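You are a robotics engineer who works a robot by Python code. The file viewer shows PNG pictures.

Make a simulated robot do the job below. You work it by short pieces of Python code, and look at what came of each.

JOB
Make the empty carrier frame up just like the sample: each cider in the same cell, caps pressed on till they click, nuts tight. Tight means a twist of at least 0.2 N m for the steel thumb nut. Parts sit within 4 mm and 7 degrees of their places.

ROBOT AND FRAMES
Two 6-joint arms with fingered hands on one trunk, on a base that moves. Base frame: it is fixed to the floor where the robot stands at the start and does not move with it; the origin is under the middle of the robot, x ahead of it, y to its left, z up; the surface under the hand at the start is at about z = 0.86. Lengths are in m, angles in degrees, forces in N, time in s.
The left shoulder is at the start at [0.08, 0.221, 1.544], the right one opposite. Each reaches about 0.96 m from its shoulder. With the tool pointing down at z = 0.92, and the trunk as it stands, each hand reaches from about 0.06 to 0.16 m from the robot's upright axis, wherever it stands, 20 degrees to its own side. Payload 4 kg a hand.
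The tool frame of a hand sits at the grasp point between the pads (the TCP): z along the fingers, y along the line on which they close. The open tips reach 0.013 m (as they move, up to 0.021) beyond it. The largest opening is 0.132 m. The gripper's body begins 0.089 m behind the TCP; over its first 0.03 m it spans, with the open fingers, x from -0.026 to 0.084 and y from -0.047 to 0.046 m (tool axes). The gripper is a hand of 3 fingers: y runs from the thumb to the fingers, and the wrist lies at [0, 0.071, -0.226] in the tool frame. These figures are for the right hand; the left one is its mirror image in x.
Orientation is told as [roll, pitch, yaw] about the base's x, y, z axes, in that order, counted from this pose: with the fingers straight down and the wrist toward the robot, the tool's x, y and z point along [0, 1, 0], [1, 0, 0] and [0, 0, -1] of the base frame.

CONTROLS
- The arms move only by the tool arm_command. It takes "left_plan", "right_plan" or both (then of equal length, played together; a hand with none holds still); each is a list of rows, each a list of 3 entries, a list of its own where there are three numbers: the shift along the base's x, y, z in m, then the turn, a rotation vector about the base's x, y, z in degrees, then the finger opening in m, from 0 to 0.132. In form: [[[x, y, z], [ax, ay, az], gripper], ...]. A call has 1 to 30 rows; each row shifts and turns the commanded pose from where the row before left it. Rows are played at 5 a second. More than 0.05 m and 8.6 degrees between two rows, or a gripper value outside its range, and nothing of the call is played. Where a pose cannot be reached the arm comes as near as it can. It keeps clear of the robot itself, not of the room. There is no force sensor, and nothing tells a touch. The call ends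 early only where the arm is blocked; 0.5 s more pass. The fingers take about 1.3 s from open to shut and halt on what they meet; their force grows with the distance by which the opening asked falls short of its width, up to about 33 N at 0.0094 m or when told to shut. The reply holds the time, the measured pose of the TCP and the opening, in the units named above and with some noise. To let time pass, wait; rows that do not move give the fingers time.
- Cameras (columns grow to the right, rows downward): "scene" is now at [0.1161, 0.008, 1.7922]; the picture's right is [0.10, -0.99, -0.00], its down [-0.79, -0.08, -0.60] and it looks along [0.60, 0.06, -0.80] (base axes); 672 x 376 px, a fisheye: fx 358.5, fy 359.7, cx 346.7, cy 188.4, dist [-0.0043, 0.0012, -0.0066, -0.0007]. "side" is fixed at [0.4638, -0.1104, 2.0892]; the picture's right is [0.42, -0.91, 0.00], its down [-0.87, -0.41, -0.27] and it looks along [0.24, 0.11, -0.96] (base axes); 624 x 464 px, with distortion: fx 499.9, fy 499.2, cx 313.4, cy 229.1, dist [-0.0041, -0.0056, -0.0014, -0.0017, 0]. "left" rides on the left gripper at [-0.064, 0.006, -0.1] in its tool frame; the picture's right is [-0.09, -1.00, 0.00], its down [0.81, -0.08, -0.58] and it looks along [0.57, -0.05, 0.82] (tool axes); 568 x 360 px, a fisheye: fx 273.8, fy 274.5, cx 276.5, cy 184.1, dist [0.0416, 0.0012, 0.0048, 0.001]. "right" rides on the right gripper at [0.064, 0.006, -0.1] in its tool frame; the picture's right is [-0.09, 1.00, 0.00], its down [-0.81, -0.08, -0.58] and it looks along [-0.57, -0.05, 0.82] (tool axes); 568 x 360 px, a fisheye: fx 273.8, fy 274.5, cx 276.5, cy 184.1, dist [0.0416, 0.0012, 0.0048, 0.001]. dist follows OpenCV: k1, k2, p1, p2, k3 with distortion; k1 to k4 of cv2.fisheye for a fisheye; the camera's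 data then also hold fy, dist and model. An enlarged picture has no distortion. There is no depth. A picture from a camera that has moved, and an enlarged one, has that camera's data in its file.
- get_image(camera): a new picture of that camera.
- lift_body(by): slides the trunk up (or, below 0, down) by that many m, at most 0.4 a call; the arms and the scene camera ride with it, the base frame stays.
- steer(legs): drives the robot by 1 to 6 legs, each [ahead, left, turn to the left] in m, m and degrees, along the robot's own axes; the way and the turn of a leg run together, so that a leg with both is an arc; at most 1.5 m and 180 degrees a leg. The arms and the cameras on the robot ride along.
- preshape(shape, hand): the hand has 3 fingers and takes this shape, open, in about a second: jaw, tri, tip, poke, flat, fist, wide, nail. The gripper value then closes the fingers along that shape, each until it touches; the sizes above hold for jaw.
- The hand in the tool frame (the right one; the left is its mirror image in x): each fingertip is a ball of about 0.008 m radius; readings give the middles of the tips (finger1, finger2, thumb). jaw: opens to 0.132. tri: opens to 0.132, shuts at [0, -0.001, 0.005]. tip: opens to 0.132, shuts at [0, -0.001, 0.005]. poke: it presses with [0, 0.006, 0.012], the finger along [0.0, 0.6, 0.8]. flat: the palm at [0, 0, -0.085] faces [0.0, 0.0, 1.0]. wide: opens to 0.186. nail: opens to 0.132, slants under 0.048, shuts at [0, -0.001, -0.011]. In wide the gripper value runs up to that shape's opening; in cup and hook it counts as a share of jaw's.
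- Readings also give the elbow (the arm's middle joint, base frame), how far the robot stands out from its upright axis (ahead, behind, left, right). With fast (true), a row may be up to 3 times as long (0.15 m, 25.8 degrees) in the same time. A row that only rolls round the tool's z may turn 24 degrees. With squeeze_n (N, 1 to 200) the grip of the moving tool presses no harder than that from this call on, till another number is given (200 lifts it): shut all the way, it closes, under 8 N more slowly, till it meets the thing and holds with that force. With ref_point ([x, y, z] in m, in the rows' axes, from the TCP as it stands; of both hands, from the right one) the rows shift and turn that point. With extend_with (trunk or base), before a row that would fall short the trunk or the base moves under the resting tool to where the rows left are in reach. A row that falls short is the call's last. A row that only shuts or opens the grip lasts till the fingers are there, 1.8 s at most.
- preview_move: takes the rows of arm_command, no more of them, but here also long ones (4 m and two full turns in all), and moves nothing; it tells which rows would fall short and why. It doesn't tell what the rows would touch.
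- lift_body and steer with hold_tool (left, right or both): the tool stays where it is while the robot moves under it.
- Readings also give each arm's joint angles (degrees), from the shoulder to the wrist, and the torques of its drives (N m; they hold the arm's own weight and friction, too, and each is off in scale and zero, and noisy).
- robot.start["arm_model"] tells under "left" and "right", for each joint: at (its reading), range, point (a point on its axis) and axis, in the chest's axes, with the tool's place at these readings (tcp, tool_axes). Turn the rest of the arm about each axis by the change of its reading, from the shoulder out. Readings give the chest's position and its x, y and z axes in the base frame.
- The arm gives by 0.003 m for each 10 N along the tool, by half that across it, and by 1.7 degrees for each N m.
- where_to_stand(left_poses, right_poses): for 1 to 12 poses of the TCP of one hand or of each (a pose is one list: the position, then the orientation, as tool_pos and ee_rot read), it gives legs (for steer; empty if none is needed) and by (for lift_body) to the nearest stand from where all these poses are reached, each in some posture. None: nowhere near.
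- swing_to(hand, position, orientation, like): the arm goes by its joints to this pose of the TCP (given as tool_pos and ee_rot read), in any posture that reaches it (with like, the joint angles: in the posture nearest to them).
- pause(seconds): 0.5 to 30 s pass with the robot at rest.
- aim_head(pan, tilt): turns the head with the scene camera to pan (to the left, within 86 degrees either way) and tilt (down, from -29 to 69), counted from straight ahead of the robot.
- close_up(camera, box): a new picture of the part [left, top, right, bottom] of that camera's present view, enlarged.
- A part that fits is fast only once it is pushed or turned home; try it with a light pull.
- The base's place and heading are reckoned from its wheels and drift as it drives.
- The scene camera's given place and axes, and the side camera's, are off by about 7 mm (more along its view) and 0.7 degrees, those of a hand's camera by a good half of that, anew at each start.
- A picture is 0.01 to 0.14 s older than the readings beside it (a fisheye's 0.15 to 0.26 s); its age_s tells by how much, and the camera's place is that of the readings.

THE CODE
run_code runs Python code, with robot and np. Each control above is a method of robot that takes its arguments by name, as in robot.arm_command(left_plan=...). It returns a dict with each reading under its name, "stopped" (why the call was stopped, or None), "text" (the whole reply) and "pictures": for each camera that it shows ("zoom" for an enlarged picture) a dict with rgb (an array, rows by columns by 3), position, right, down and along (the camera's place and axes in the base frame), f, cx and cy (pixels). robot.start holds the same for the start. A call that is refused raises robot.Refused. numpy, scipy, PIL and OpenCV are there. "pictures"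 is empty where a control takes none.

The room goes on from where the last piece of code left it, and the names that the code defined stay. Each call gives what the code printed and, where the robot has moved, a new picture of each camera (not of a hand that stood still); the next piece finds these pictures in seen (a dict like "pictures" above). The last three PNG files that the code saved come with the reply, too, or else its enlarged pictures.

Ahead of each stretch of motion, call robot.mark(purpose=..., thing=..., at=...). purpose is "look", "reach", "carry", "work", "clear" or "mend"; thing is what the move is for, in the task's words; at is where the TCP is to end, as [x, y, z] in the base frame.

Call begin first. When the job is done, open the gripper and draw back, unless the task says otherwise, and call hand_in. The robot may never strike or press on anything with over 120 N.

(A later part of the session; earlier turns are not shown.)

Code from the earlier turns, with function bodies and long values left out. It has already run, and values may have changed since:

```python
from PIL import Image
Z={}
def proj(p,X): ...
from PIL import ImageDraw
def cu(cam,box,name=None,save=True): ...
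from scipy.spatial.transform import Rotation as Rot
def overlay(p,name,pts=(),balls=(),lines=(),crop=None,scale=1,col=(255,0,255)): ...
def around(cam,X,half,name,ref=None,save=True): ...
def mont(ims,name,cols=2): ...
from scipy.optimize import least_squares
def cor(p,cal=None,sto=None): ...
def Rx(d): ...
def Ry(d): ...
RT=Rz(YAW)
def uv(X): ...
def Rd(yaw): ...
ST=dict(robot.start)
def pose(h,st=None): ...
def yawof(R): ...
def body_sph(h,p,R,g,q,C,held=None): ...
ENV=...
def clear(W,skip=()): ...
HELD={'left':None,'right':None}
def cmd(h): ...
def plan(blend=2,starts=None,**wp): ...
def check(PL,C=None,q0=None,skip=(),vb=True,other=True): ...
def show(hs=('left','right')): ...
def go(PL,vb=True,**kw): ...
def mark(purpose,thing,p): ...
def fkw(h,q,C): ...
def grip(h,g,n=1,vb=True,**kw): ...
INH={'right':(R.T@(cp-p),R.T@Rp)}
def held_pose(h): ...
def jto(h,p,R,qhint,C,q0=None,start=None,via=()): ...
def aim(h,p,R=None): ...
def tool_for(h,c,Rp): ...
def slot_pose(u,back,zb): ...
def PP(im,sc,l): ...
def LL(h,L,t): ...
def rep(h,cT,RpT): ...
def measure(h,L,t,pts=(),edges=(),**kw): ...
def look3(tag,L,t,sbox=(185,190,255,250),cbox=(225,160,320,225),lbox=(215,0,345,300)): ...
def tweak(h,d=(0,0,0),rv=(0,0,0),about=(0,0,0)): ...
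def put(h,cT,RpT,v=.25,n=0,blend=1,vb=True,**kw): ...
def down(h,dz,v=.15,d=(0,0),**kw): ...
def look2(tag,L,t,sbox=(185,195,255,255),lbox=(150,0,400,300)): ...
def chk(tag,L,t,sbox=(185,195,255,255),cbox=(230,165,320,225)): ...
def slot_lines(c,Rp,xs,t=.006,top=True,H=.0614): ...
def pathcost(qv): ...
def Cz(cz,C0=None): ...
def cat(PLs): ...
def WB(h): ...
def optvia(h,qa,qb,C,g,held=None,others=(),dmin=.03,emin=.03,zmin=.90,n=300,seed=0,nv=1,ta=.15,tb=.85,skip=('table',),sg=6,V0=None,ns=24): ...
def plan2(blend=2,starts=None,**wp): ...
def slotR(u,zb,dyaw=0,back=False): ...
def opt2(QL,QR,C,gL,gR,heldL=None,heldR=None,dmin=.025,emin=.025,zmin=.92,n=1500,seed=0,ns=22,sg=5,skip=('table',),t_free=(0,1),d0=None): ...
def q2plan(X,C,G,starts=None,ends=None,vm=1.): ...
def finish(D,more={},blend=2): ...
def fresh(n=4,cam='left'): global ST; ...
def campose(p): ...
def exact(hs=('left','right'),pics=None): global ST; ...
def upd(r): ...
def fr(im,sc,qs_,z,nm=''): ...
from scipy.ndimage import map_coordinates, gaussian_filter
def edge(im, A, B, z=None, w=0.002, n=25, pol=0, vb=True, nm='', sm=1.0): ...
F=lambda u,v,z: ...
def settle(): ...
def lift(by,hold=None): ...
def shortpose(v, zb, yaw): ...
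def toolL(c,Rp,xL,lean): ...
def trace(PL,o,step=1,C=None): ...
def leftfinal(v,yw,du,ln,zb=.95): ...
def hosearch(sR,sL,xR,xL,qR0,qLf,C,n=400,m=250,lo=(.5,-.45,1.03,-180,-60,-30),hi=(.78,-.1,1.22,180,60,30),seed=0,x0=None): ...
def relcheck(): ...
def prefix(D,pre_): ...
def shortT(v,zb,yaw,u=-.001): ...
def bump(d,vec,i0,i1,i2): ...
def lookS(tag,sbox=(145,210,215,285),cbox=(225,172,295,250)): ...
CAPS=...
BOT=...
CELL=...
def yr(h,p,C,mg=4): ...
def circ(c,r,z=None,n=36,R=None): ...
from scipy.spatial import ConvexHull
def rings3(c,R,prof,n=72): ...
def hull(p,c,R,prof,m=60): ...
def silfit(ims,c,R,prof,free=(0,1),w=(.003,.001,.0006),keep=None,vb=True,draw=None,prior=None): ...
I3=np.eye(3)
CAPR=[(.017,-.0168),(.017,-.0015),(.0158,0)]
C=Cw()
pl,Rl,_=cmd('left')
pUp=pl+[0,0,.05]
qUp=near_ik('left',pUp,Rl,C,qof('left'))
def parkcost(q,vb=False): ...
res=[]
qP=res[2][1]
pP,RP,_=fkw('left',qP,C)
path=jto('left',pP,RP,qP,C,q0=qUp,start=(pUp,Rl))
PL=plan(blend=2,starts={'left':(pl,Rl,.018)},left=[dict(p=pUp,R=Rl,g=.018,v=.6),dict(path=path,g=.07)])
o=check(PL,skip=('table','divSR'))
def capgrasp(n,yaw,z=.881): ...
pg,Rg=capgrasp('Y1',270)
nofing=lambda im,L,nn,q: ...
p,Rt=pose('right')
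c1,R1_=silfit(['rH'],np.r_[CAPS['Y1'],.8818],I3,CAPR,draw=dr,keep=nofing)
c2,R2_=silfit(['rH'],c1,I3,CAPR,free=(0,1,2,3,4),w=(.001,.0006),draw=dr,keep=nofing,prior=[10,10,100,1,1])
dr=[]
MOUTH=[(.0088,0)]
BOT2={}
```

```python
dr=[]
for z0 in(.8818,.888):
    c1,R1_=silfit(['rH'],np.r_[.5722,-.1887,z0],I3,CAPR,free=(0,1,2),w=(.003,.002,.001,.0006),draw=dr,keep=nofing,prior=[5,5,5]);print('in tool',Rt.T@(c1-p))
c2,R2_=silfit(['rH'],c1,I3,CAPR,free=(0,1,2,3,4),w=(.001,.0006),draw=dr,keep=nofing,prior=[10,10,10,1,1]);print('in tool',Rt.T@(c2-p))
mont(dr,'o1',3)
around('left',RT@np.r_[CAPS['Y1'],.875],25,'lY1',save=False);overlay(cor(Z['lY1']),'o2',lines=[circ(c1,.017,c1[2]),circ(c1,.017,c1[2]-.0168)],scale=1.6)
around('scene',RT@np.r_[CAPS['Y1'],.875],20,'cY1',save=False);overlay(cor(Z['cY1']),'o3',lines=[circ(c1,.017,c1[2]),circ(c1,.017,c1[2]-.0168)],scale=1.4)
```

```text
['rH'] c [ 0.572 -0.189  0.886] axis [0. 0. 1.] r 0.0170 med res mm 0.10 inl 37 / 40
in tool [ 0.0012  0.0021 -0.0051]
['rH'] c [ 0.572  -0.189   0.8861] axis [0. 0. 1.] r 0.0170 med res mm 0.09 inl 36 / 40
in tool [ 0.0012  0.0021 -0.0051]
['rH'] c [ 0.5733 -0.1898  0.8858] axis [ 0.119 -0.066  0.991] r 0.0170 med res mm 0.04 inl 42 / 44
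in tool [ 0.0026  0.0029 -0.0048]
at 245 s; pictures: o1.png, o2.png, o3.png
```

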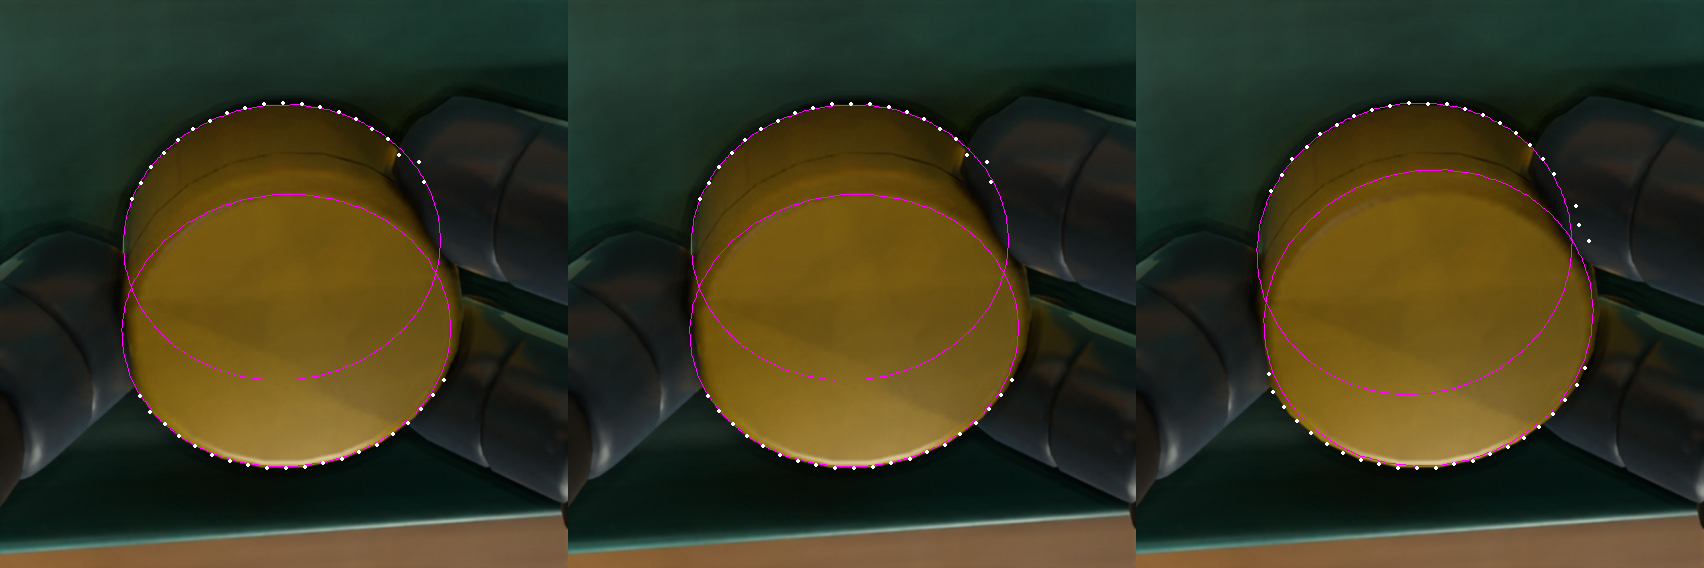

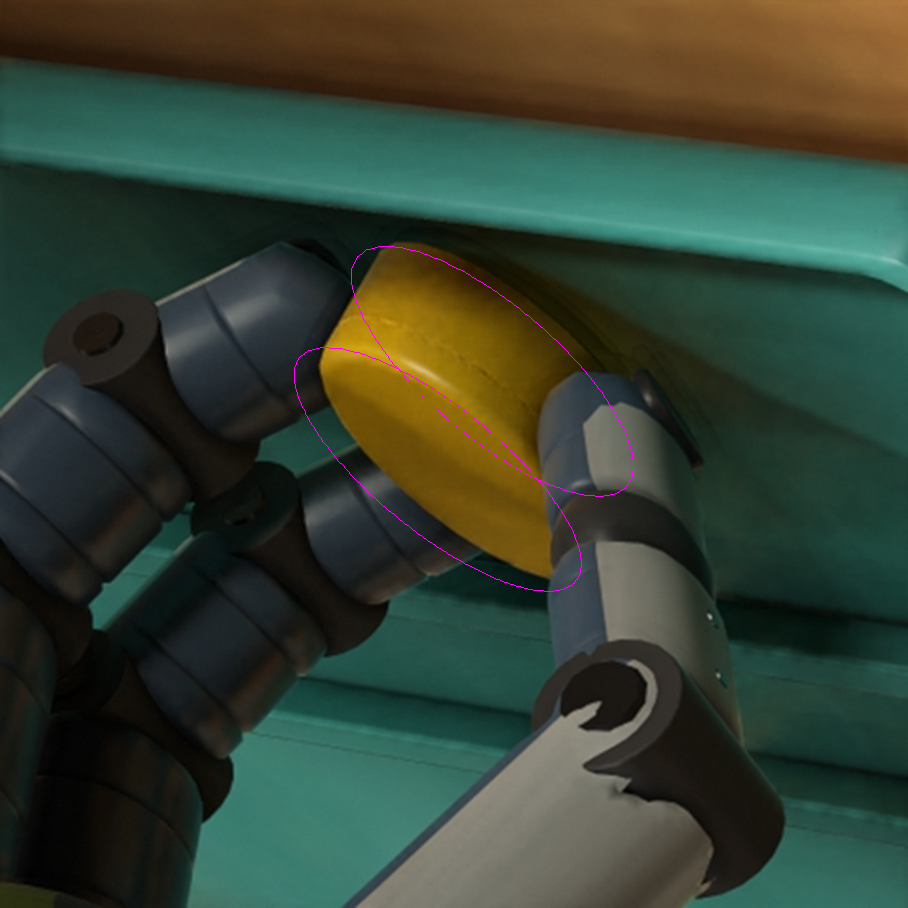

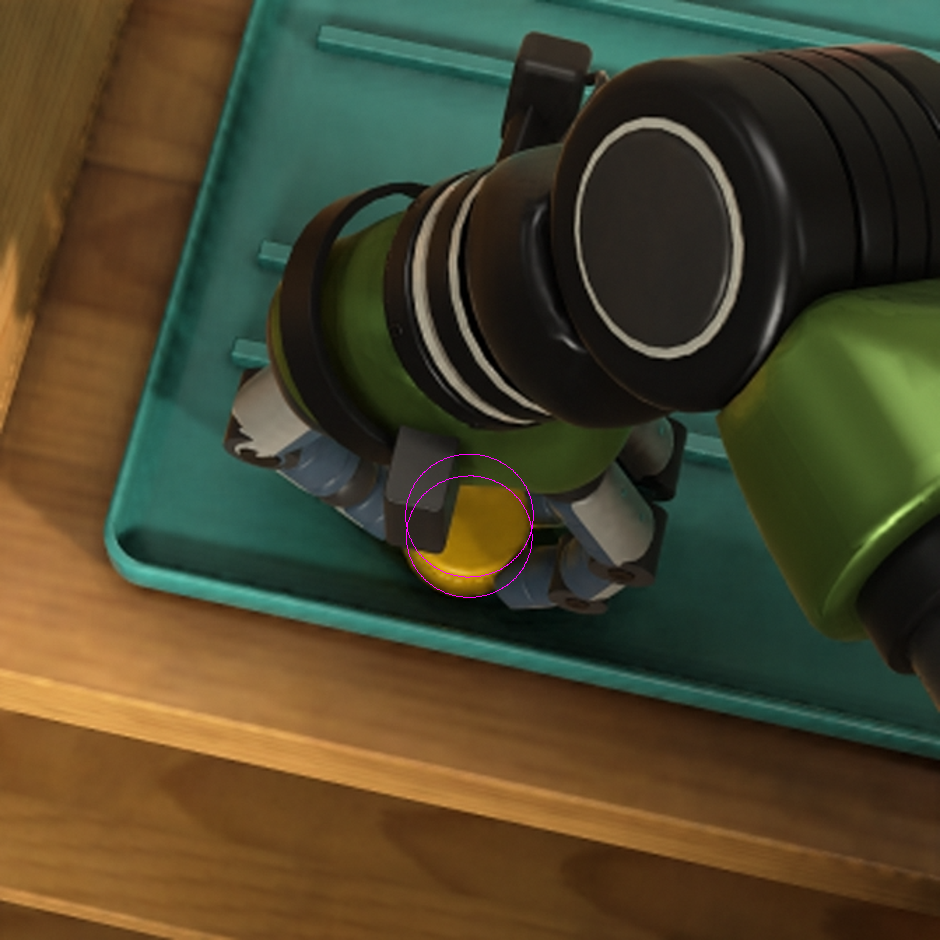

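```python
dr=[]
k1=lambda im,L,nn,q:~((q[:,0]>335)&(q[:,1]>228))
cl,Rl_=silfit(['lY1'],c1-[0,0,.003],I3,CAPR,free=(0,1,2),w=(.004,.002,.001),keep=k1,draw=dr,prior=[5,5,5])
cl,Rl_=silfit(['lY1'],cl,I3,CAPR,free=(0,1,2,3,4),w=(.002,.001,.0006),keep=k1,draw=dr,prior=[5,5,5,1,1])
mont(dr,'o1')
cu('right',[240,125,335,220],'rH2',False)
im=Image.fromarray(np.clip((Z['rH2']['rgb']/255.)**.6*300,0,255).astype('uint8'));q=dict(cor(Z['rH2']));q['rgb']=np.array(im)
overlay(q,'o2',lines=[circ(c1,.017,c1[2]-.0168),circ(c1,.017,c1[2]-.0068),circ(c1,.0158,c1[2])],scale=1.8)
im=Image.fromarray(np.clip((Z['rY1']['rgb']/255.)**.6*300,0,255).astype('uint8'));q=dict(cor(Z['rY1']));q['rgb']=np.array(im)
c0=np.r_[CAPS['Y1'],.8818]
overlay(q,'o3',lines=[circ(c0,.017,c0[2]-.0168),circ(c0,.017,c0[2]-.0068),circ(c0,.0158,c0[2])],scale=2.8,crop=(100,90,470,460))
```

```text
['lY1'] c [ 0.5772 -0.1946  0.8792] axis [0. 0. 1.] r 0.0170 med res mm 0.17 inl 33 / 43
['lY1'] c [ 0.5647 -0.1754  0.8929] axis [ 0.041 -0.076  0.996] r 0.0170 med res mm 0.10 inl 35 / 42
at 245 s; pictures: o1.png, o2.png, o3.png
```

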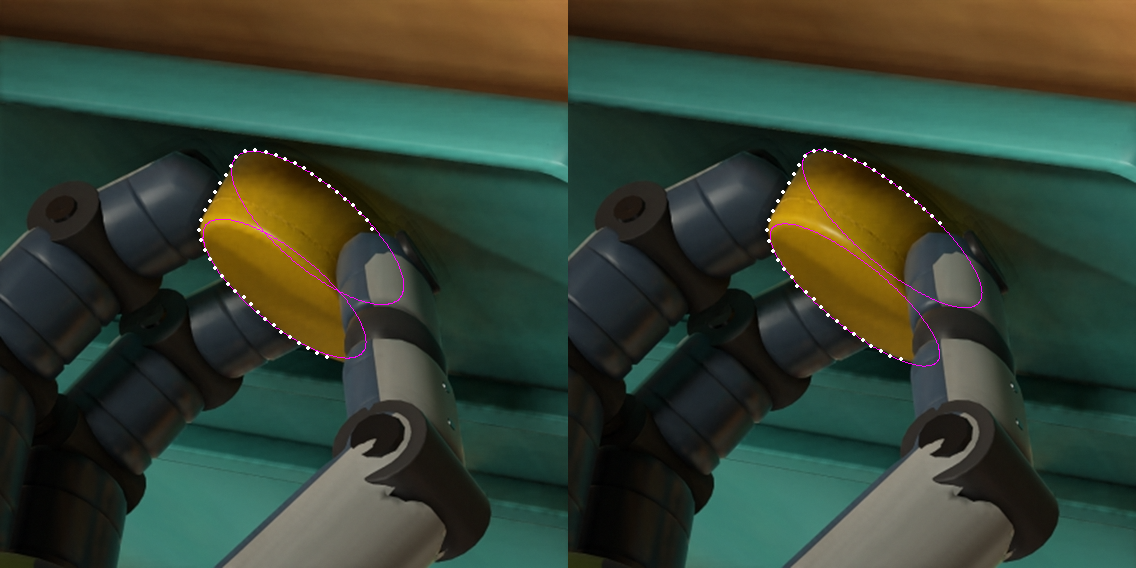

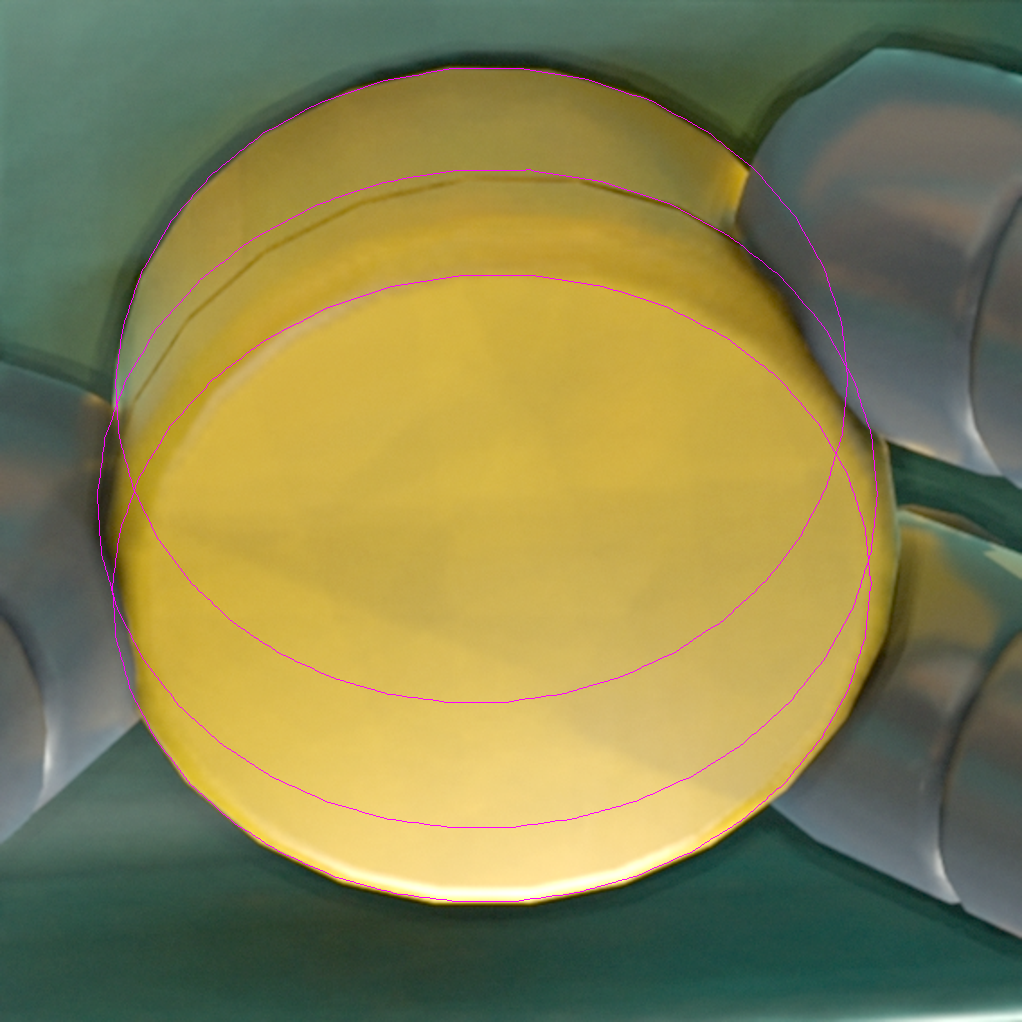

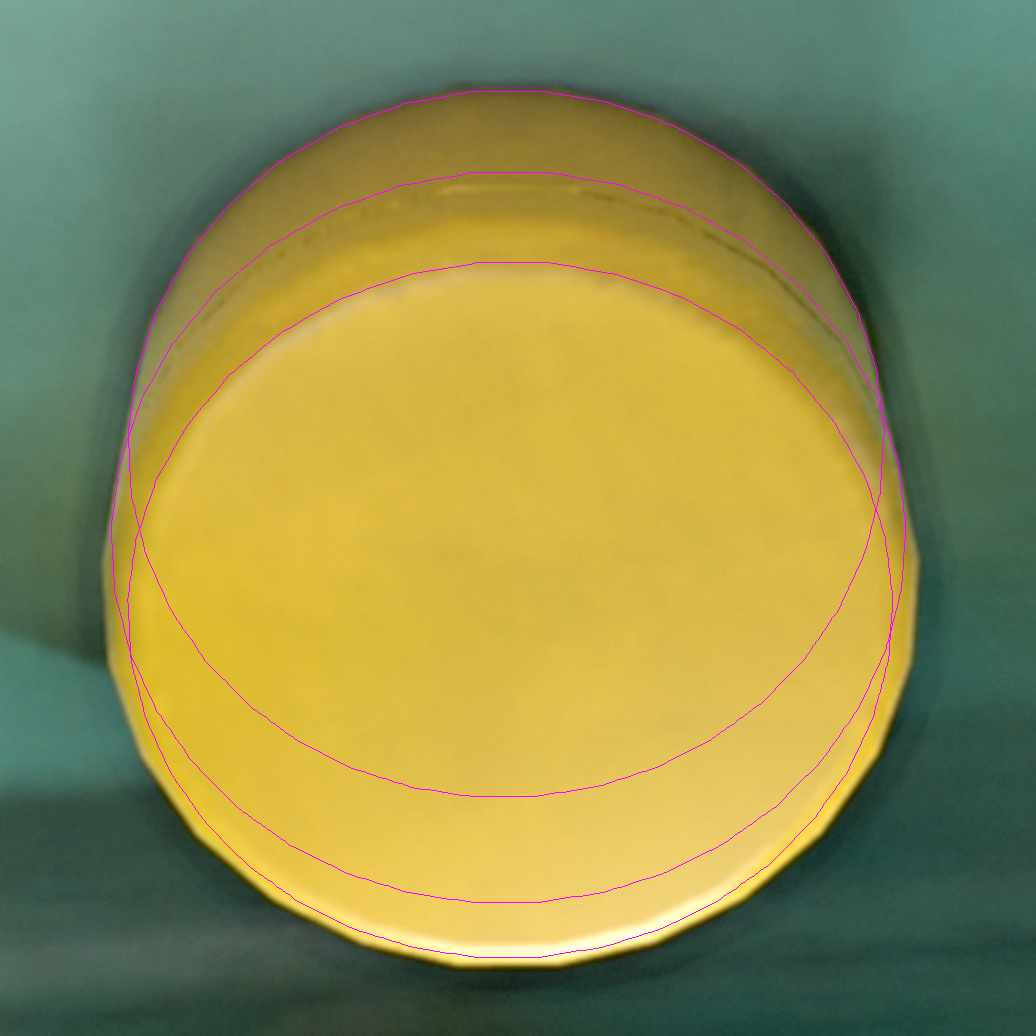

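```python
CAPR=[(.0171,-.017),(.0171,-.0016),(.0159,0)]
def tipc():
    T=np.array(ST['right_fingertips']);A=2*(T[1:,:2]-T[0,:2]);b=(T[1:,:2]**2).sum(1)-(T[0,:2]**2).sum();c=np.linalg.solve(A,b)
    return c,np.linalg.norm(T[0,:2]-c),(T[0,2]-T[1,2])/(T[0,0]-T[1,0])
FLIP=np.diag([1.,-1,-1])
def capsph(c,R): return np.c_[np.array([c+R@[.009*np.cos(a),.009*np.sin(a),-.0085] for a in np.arange(8)*np.pi/4]),np.full(8,.0095)]
def capfit(tag,tx=None,z0=-.004):
    cu('right',[228,113,342,227],tag,False);p,Rt=pose('right');tc,tr,t0=tipc();tx=t0 if tx is None else tx
    R=Rt@FLIP@Ry(np.degrees(tx));c=p+Rt@[tc[0],tc[1],z0];dr=[]
    c,R=silfit([tag],c,R,CAPR,free=(0,1,2),w=(.003,.0015),keep=nofing,prior=[5,5,5],vb=False)
    c,R=silfit([tag],c,R,CAPR,free=(0,1,2,3),w=(.0012,.0008,.0005),keep=nofing,prior=[5,5,5,.5],draw=dr)
    INH['right']=(Rt.T@(c-p),Rt.T@R);HELD['right']=capsph(*INH['right'])
    print('tips centre',tc.round(4),'r %.4f tx %.3f'%(tr,t0),'| top in tool',INH['right'][0].round(4),'axis',INH['right'][1][:,2].round(3),'mid',(INH['right'][0]-INH['right'][1][:,2]*.009).round(4))
    q=dict(cor(Z[tag]));q['rgb']=np.clip((q['rgb']/255.)**.6*300,0,255).astype('uint8')
    overlay(q,'o1',lines=[circ(c+R[:,2]*z,r,R=R) for r,z in((.0171,-.017),(.0171,-.0048),(.0155,0))],scale=1.7)
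capfit('rH3')
for n in BOT: BOT[n]=tuple((BOT2[n][0][:2]*.7+BOT2[n][1][:2]*.3).round(4))
for k in CELL: CELL[k]=F({'F':-.0341,'B':.0325}[k[0]],{'L':.066,'M':0,'R':-.066}[k[1]],0)[:2]
def level(yaw):
    # part frame (z up) for a nominal tool yaw
    return Rd(yaw)@FLIP
HELD['right']=capsph(*INH['right'])
pH,RH=tool_for('right',np.r_[BOT['bY1'],1.0252+.045+.017],level(248));print(pH,RH[:,2],yawof(RH))
pr,Rr,g=cmd('right')
PL=plan(blend=3,right=[dict(p=pr+[0,0,.02],v=.6),dict(p=np.r_[.70,-.187,1.04],R=Rot.from_matrix([Rr,RH]).mean().as_matrix()),dict(p=pH+[-.06,0,.004],R=RH),dict(p=pH,R=RH,v=.7)])
o=check(PL,skip=('table','Y1'))
```

```text
['rH3'] c [ 0.5718 -0.1891  0.8854] axis [ 0.03  -0.013  0.999] r 0.0171 med res mm 0.07 inl 38 / 40
tips centre [0.0016 0.0017] r 0.0221 tx 0.033 | top in tool [ 0.0011  0.0022 -0.0044] axis [ 0.033  0.016 -0.999] mid [0.0008 0.0021 0.0046]
[ 0.8731 -0.1822  1.0827] [ 0.0248 -0.0272 -0.9993] -112.00000000000003
right rows 13 margin (29.0, 8.0, 'j4') clear (0.0382, 'bY1', 34, 13.0) maxstep 6 q [  9.  25.  86.  26. -82. 136.]
arm-arm [ 0.2658 34.     42.      4.    ]
at 245 s; pictures: o1.png
```

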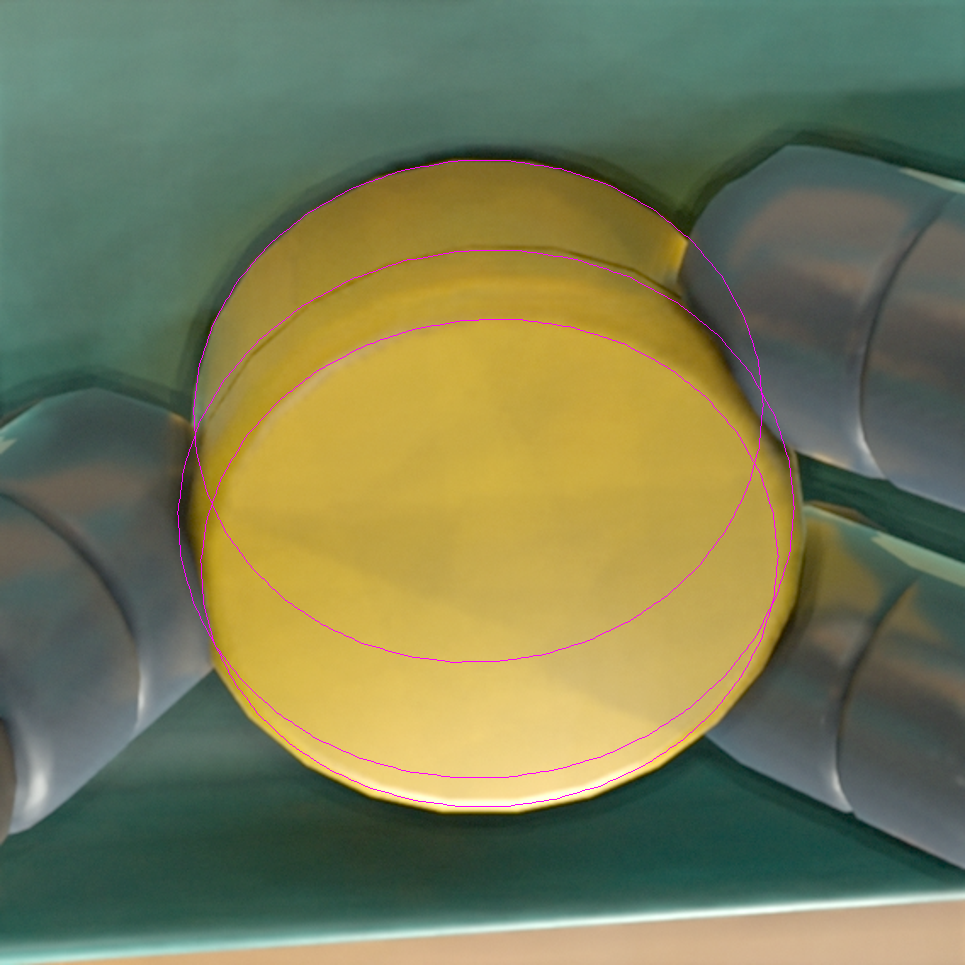

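```python
nofing=lambda im,L,nn,q:~((nn[:,0]>.66)&(nn[:,1]<-.12))
def capfit(tag,tx=None,z0=-.004,ty=0,new=True):
    if new: cu('right',[228,113,342,227],tag,False)
    p,Rt=pose('right');tc,tr,t0=tipc();tx=t0 if tx is None else tx
    R=Rt@FLIP@Ry(np.degrees(tx))@Rx(ty);c=p+Rt@[tc[0],tc[1]+np.radians(ty)*.009,z0];dr=[]
    c,R=silfit([tag],c,R,CAPR,free=(0,1,2),w=(.003,.0015),keep=nofing,prior=[5,5,5],vb=False)
    c,R=silfit([tag],c,R,CAPR,free=(0,1,2,3),w=(.0012,.0012,.0008,.0005),keep=nofing,prior=[5,5,5,.5],draw=dr)
    INH['right']=(Rt.T@(c-p),Rt.T@R);HELD['right']=capsph(*INH['right'])
    print('tips centre',tc.round(4),'r %.4f tx %.3f'%(tr,t0),'| top in tool',INH['right'][0].round(4),'axis',INH['right'][1][:,2].round(3),'mid',(INH['right'][0]-INH['right'][1][:,2]*.009).round(4))
    q=dict(cor(Z[tag]));q['rgb']=np.clip((q['rgb']/255.)**.6*300,0,255).astype('uint8')
    overlay(q,'o1',lines=[circ(c+R[:,2]*z,r,R=R) for r,z in((.0171,-.017),(.0171,-.0048),(.0155,0))],scale=1.7)
capfit('rH3',ty=4,new=False);capfit('rH3',new=False)
```

```text
['rH3'] c [ 0.5719 -0.1893  0.8855] axis [ 0.03  -0.02   0.999] r 0.0171 med res mm 0.06 inl 45 / 47
tips centre [0.0016 0.0017] r 0.0221 tx 0.033 | top in tool [ 0.0011  0.0023 -0.0045] axis [ 0.033  0.023 -0.999] mid [0.0008 0.0021 0.0045]
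['rH3'] c [ 0.5719 -0.1907  0.8854] axis [ 0.03  -0.135  0.99 ] r 0.0171 med res mm 0.07 inl 45 / 50
tips centre [0.0016 0.0017] r 0.0221 tx 0.033 | top in tool [ 0.0011  0.0038 -0.0044] axis [ 0.033  0.138 -0.99 ] mid [0.0008 0.0025 0.0045]
at 245 s; pictures: o1.png
```

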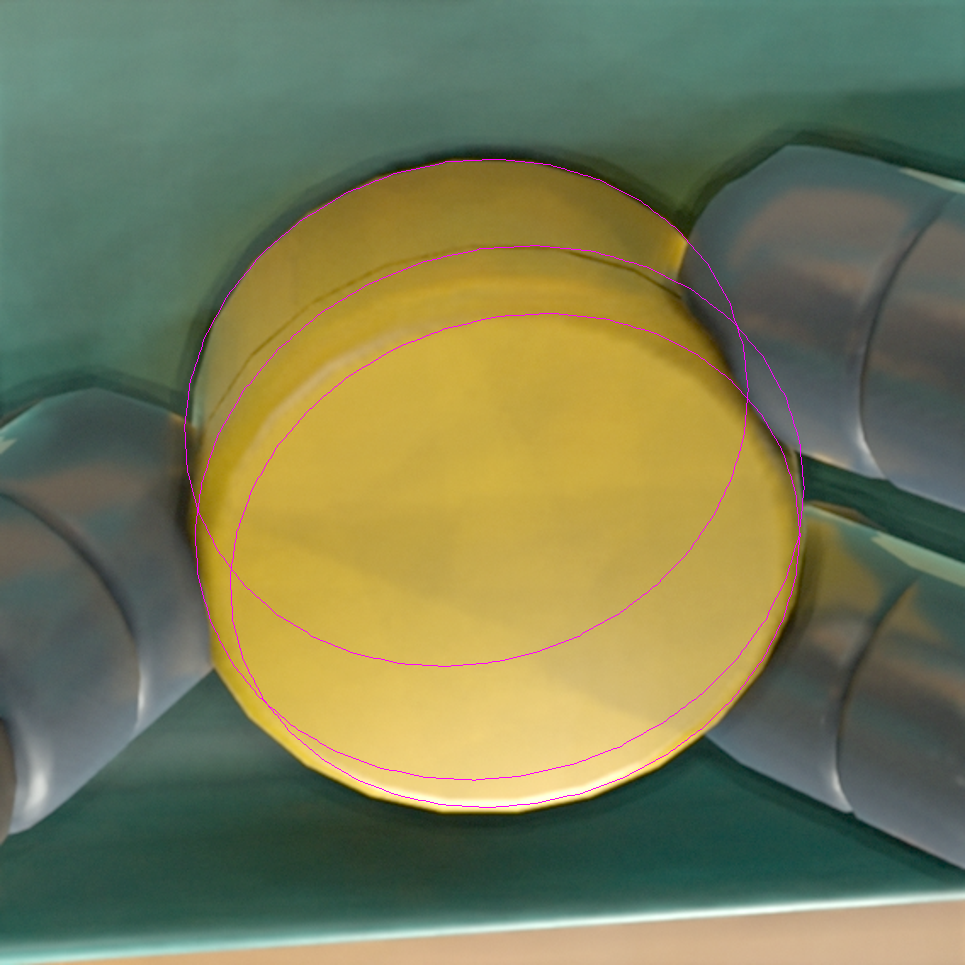

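```python
def groove(tag,c,R,zg,rg=.0171,ww=.0011):
    p=cor(Z[tag]);G=gaussian_filter(np.log(p['rgb'].astype(float).sum(2)+10),1.2);o=uv(p['position']);d=R.T@(o-c);a0=np.arctan2(d[1],d[0])
    k=p['f']/np.linalg.norm(o-c);out=[]
    pt=lambda a:np.array([rg*np.cos(a),rg*np.sin(a),zg])
    for a in a0+np.radians(np.linspace(-58,58,30)):
        s=np.linspace(-ww,ww,61)*k;pr=0
        q0=proj(p,RT@(c+R@pt(a)))[0];t=proj(p,RT@(c+R@pt(a+.01)))[0]-q0;t/=np.linalg.norm(t);nn=np.array([t[1],-t[0]])
        for dt in(-4,-2,0,2,4):
            Q=q0+t*dt+np.outer(s,nn);f=lambda o_:map_coordinates(G,[Q[:,1]+o_*nn[1],Q[:,0]+o_*nn[0]],order=1)
            pr=pr+np.minimum(f(3),f(-3))-f(0)
        i=pr.argmax()
        if pr[i]/5>.012: out.append((pt(a),q0+nn*s[i],nn))
    return out
def silobs(tag,c,R,prof,ww,keep):
    p=cor(Z[tag]);G=gaussian_filter(p['rgb'].astype(float),(1.5,1.5,0));L,q,nn=hull(p,c,R,prof);k=p['f']/np.linalg.norm(RT@c-p['position']);s=np.linspace(-ww,ww,61)*k
    Q=q[:,None]+nn[:,None]*s[None,:,None];pr=np.stack([map_coordinates(G[...,j],[Q[...,1],Q[...,0]],order=1,mode='nearest') for j in range(3)],-1)
    g=np.linalg.norm(np.gradient(np.sqrt(pr),axis=1),axis=2);i=g[:,1:-1].argmax(1)+1;T=Q[np.arange(len(i)),i];ok=(i>1)&(i<59)&keep(tag,L,nn,q)
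    return list(zip(L[ok],T[ok],nn[ok]))
def capjoint(tag,c,R,zg,keep,free=(0,1,2,3,4),H=.017):
    p=cor(Z[tag]);k=p['f']/np.linalg.norm(RT@c-p['position']);free=list(free)
    for ww in(.0012,.0008,.0006):
        ob=silobs(tag,c,R,CAPR,ww,keep);gr=groove(tag,c,R,zg,ww=ww);L,T,N=[np.array(x) for x in zip(*(ob+gr))];isg=np.r_[np.zeros(len(ob)),np.ones(len(gr))]
        def f(x):
            y=np.zeros(7);y[free]=x;Rr=R@Rot.from_rotvec(y[3:6]).as_matrix();L2=L+np.outer(isg,[0,0,y[6]])
            return np.r_[((proj(p,(L2@Rr.T+c+y[:3])@RT.T)-T)*N).sum(1)/k*1000,x*.3]
        so=least_squares(f,np.zeros(len(free)),loss='cauchy',f_scale=.12);y=np.zeros(7);y[free]=so.x;c=c+y[:3];R=R@Rot.from_rotvec(y[3:6]).as_matrix();zg+=y[6]
    print(tag,'c',c.round(4),'axis',R[:,2].round(3),'zg %.4f'%zg,'n',len(ob),len(gr),'med %.3f'%np.median(np.abs(so.fun[:-len(free)])))
    q=dict(p);q['rgb']=np.clip((q['rgb']/255.)**.6*300,0,255).astype('uint8')
    I=overlay(q,None,lines=[circ(c+R[:,2]*z,r,R=R) for r,z in((.0171,-.017),(.0155,0))],scale=1.7);d=ImageDraw.Draw(I)
    for a,b in (T+.5)*1.7-.5: d.ellipse([a-1.5,b-1.5,a+1.5,b+1.5],fill=(255,255,255))
    return c,R,zg,I
allk=lambda im,L,nn,q:np.ones(len(L),bool)
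_,_,ZG,I1=capjoint('rY1',c0,I3,-.0048,allk,free=(0,1,2,6))
capjoint('rY1',c0,I3,ZG,allk)
def capfit(tag,z0=-.004,ty=2,new=True):
    if new: cu('right',[228,113,342,227],tag,False)
    p,Rt=pose('right');tc,tr,t0=tipc()
    R=Rt@FLIP@Ry(np.degrees(t0))@Rx(ty);c=p+Rt@[tc[0],tc[1]+np.radians(ty)*.009,z0]
    c,R=silfit([tag],c,R,CAPR,free=(0,1,2),w=(.003,.0015),keep=nofing,prior=[5,5,5],vb=False)
    c,R,_,I=capjoint(tag,c,R,ZG,nofing);I.save('o1.png')
    INH['right']=(Rt.T@(c-p),Rt.T@R);HELD['right']=capsph(*INH['right'])
    print('tips centre',tc.round(4),'r %.4f tx %.3f'%(tr,t0),'| top in tool',INH['right'][0].round(4),'axis',INH['right'][1][:,2].round(3),'mid',(INH['right'][0]-INH['right'][1][:,2]*.009).round(4))
capfit('rH3',ty=0,new=False);capfit('rH3',ty=5,new=False);I1.save('o2.png')
```

```text
rY1 c [ 0.572  -0.1887  0.8815] axis [0. 0. 1.] zg -0.0051 n 60 16 med 0.041
rY1 c [ 0.572  -0.1887  0.8815] axis [0.002 0.003 1.   ] zg -0.0051 n 60 16 med 0.046
rH3 c [ 0.5717 -0.1897  0.8853] axis [ 0.03  -0.053  0.998] zg -0.0051 n 47 29 med 0.061
tips centre [0.0016 0.0017] r 0.0221 tx 0.033 | top in tool [ 0.001   0.0027 -0.0043] axis [ 0.033  0.056 -0.998] mid [0.0007 0.0022 0.0047]
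rH3 c [ 0.5717 -0.1897  0.8853] axis [ 0.03  -0.052  0.998] zg -0.0051 n 47 29 med 0.065
tips centre [0.0016 0.0017] r 0.0221 tx 0.033 | top in tool [ 0.001   0.0027 -0.0043] axis [ 0.033  0.055 -0.998] mid [0.0007 0.0022 0.0047]
at 245 s; pictures: o1.png, o2.png
```

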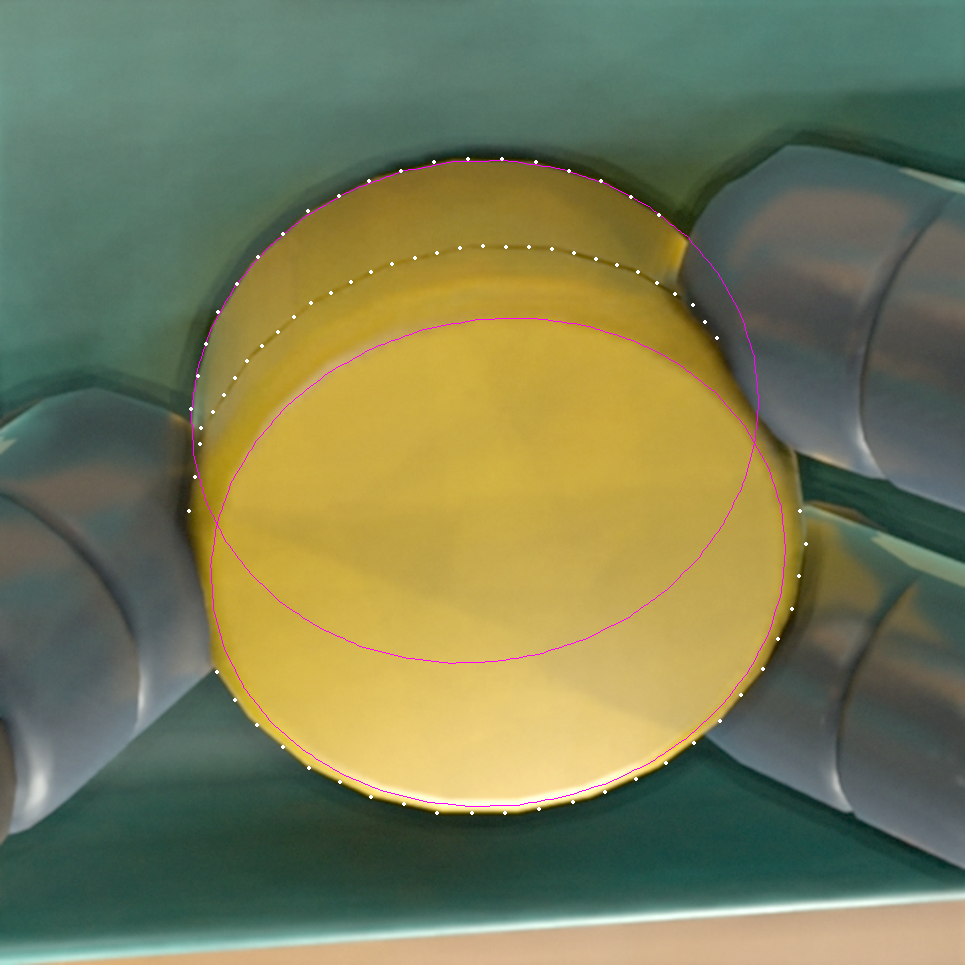

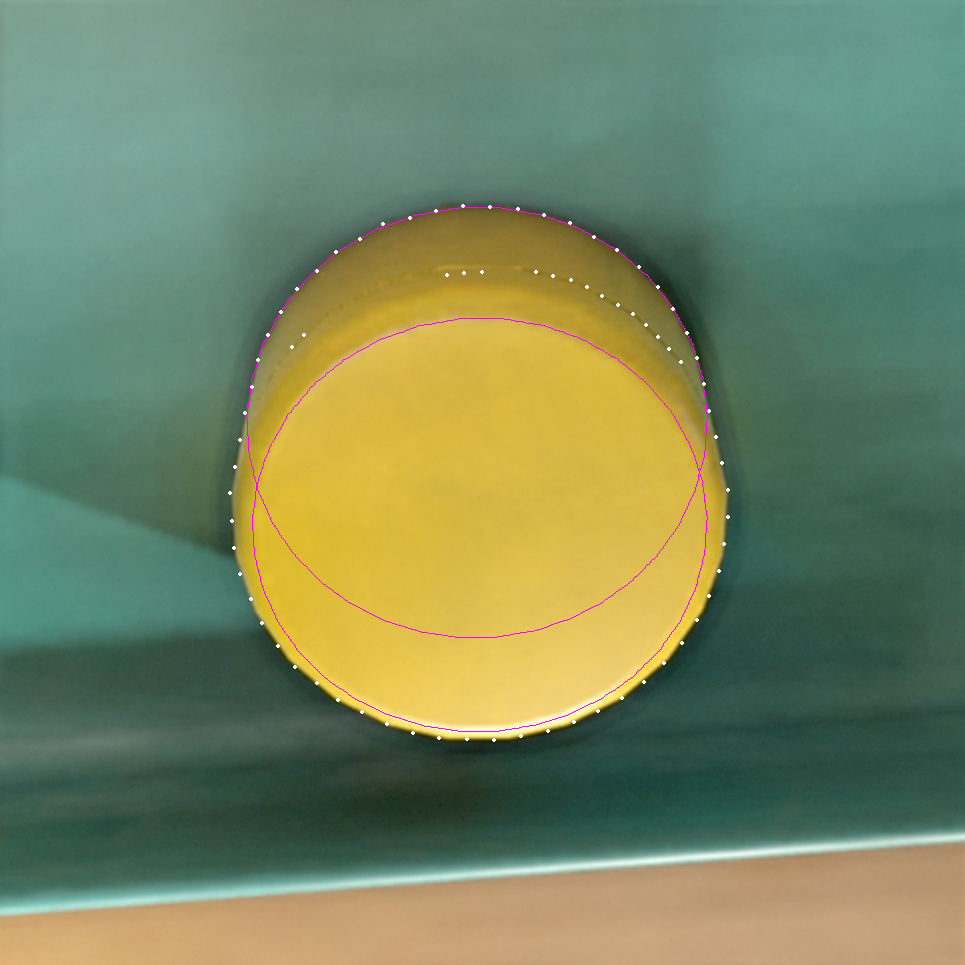

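```python
ZM=1.0252
pH,RH=tool_for('right',np.r_[BOT['bY1'],ZM+.045+.017],level(246))
PL=plan(blend=3,right=[dict(p=pr+[0,0,.02],v=.6),dict(p=np.r_[.70,-.187,1.04],R=Rot.from_matrix([Rr,RH]).mean().as_matrix()),dict(p=pH+[-.06,0,.004],R=RH),dict(p=pH,R=RH,v=.7)])
o=check(PL,skip=('table','Y1'));ENV.pop('Y1')
mark('carry','yellow cap',pH-[0,0,.057])
go(PL);settle()
def mouth(tag,n,new=True):
    m0=np.r_[BOT[n],ZM]
    if new: cu('right',[228,55,342,169],tag,False)
    cc,Rc=held_pose('right');P=cor(Z[tag]);hq=proj(P,rings3(cc,Rc,[(r+.0007,z) for r,z in CAPR])@RT.T);Hh=ConvexHull(hq)
    kp=lambda im,L,nn,q:((q@Hh.equations[:,:2].T+Hh.equations[:,2]).max(1)>4)
    dr=[];m,_=silfit([tag],m0,I3,MOUTH,free=(0,1),w=(.0022,.0012,.0006),keep=kp,draw=dr)
    I=overlay(P,None,lines=[circ(m,.0088),circ(m,.012,ZM-.001),circ(m,.02725,.865),circ(m,.02725,.95),circ(cc-Rc[:,2]*.017,.0171,R=Rc)],scale=1.7,col=(0,255,255));I.save('o2.png')
    print('mouth',m.round(4),'vs stored mm',((m-m0)*1000).round(1),'| cap bottom - mouth mm',((cc-Rc[:,2]*.017-m)*1000).round(1),'cap axis',Rc[:,2].round(3))
    return m
capfit('rH4');m=mouth('rM1','bY1')
```

```text
right rows 13 margin (28.4, 8.0, 'j4') clear (0.0382, 'bY1', 34, 13.0) maxstep 6 q [  8.  26.  85.  23. -83. 139.]
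arm-arm [ 0.2659 34.     42.      4.    ]
right p [ 0.8729 -0.1819  1.0831] yaw -114.0 z [ 0.006 -0.065 -0.998] err mm [-0.5  0.   0.3] deg [-0.1  0.1  0. ] g 0.0268 q [  8.   26.3  85.2  23.3 -82.5 139. ]
rH4 c [ 0.8726 -0.1839  1.087 ] axis [0.001 0.004 1.   ] zg -0.0051 n 48 28 med 0.065
tips centre [0.0016 0.0017] r 0.0221 tx 0.033 | top in tool [ 0.0006  0.0025 -0.0037] axis [ 0.032  0.053 -0.998] mid [0.0003 0.002  0.0053]
['rM1'] c [ 0.873  -0.184   1.0252] axis [0. 0. 1.] r 0.0088 med res mm 0.03 inl 33 / 33
mouth [ 0.873  -0.184   1.0252] vs stored mm [-0.2  0.5  0. ] | cap bottom - mouth mm [-0.4  0.1 44.8] cap axis [0.001 0.004 1.   ]
at 248 s; pictures: scene, right, side, o1.png, o2.png
```

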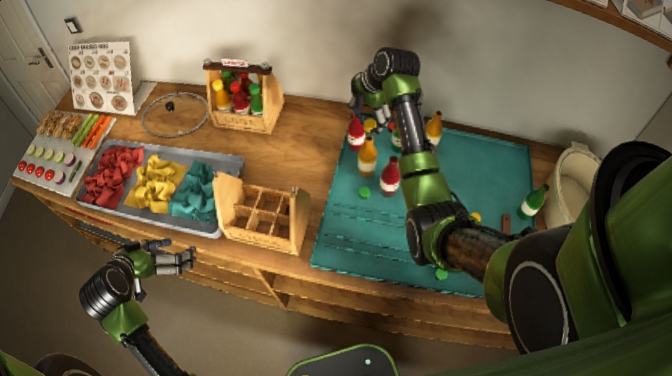

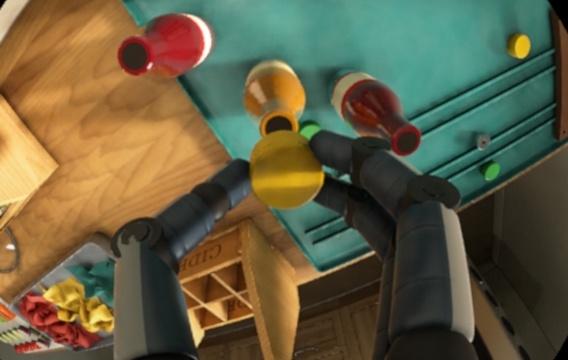

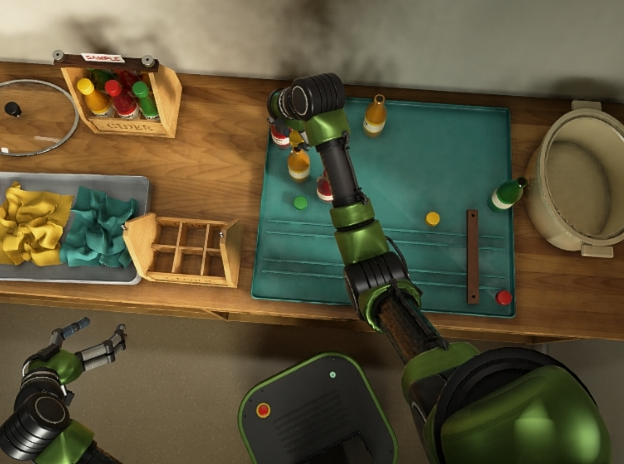

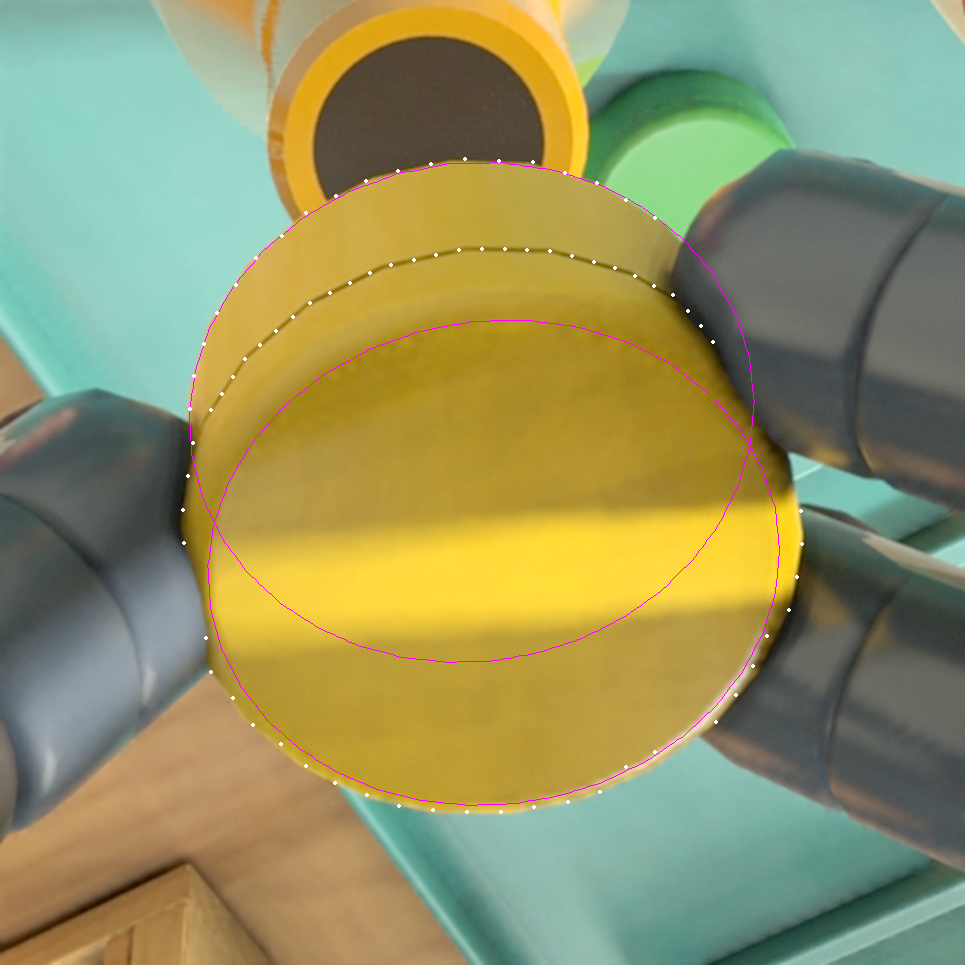

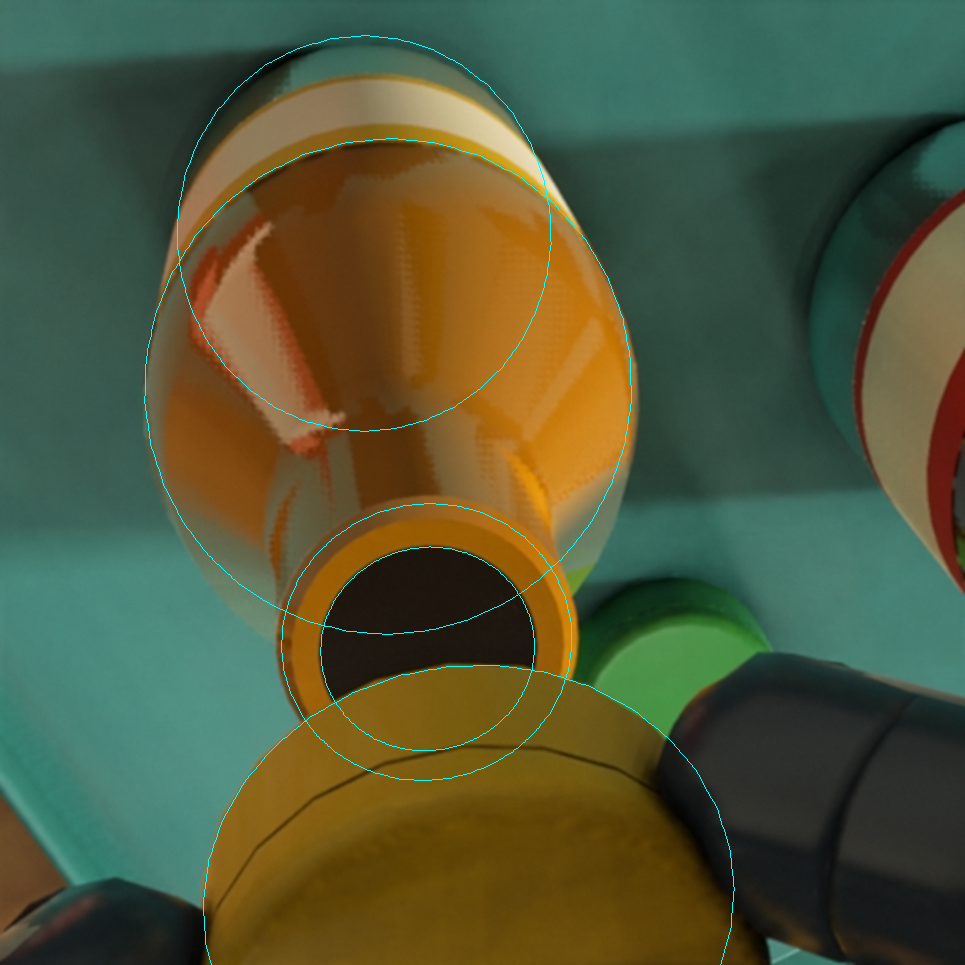

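```python
def capz(): 
    c,R=held_pose('right');p,_=pose('right');print('   cap top',c.round(4),'axis',R[:,2].round(3),'hand err mm',((p-cmd('right')[0])*1000).round(1),'g',ST['right_grip_width'],'torques',np.round(ST['right_joint torques'],1) if 'right_joint torques' in ST else '')
print([k for k in ST if 'right' in k])
mark('work','yellow cap',pH-[0,0,.057])
go(plan(blend=1,right=[dict(p=cmd('right')[0]+[.0003,0,-.04],v=.5),dict(p=cmd('right')[0]+[.0003,0,-.052],v=.15)]));capz()
e=(pose('right')[0]-cmd('right')[0])[2]
if e<.003:
    down('right',.008,v=.1);settle();capz()
capfit('rH5');capz()
around('left',RT@np.r_[BOT['bY1'],1.02],14,'lB',save=False);overlay(cor(Z['lB']),'o2',scale=1.5)
around('side',RT@np.r_[BOT['bY1'],1.02],20,'sB',save=False);overlay(cor(Z['sB']),'o3',scale=1.5)
```

```text
['right_tool_pos', 'right_ee_rot', 'right_grip_width', 'right_shape', 'right_fingertips', 'right_joint angles', 'right_joint torques', 'right_elbow', "right joints allow a turn about the tool's z of"]
right p [ 0.8755 -0.1812  1.0285] yaw -114.1 z [ 0.009 -0.063 -0.998] err mm [ 1.7  0.7 -2.3] deg [ 0.1 -0.1 -0.1] g 0.0266 q [  7.9  24.7  78.8  23.9 -75.1 135.7]
   cap top [ 0.875  -0.1834  1.0323] axis [-0.002  0.002  1.   ] hand err mm [ 1.7  0.7 -2.3] g 0.0266 torques [-0.3 17.  -1.2  7.   0.1  0.6 -0.3]
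right p [ 0.8736 -0.1819  1.0241] yaw -113.9 z [ 0.008 -0.063 -0.998] err mm [-0.1 -0.1  1.3] deg [ 0.1 -0.   0.1] g 0.0265 q [  7.9  24.7  77.8  24.1 -74.2 135.3]
   cap top [ 0.8731 -0.184   1.0279] axis [-0.     0.002  1.   ] hand err mm [-0.2  0.1  1.3] g 0.0261 torques [-1.1 14.3 -1.2  4.8  0.1  0.4 -0.1]
rH5 c [ 0.8734 -0.1836  1.0286] axis [0.001 0.011 1.   ] zg -0.0051 n 48 28 med 0.070
tips centre [0.     0.0015] r 0.0220 tx -0.012 | top in tool [ 0.0007  0.002  -0.0044] axis [ 0.029  0.044 -0.999] mid [0.0004 0.0016 0.0046]
   cap top [ 0.8734 -0.1836  1.0286] axis [0.001 0.011 1.   ] hand err mm [-0.2  0.1  1.3] g 0.0261 torques [-1.1 14.3 -1.2  4.8  0.1  0.4 -0.1]
at 251 s; pictures: scene, right, side, o1.png, o2.png, o3.png
```

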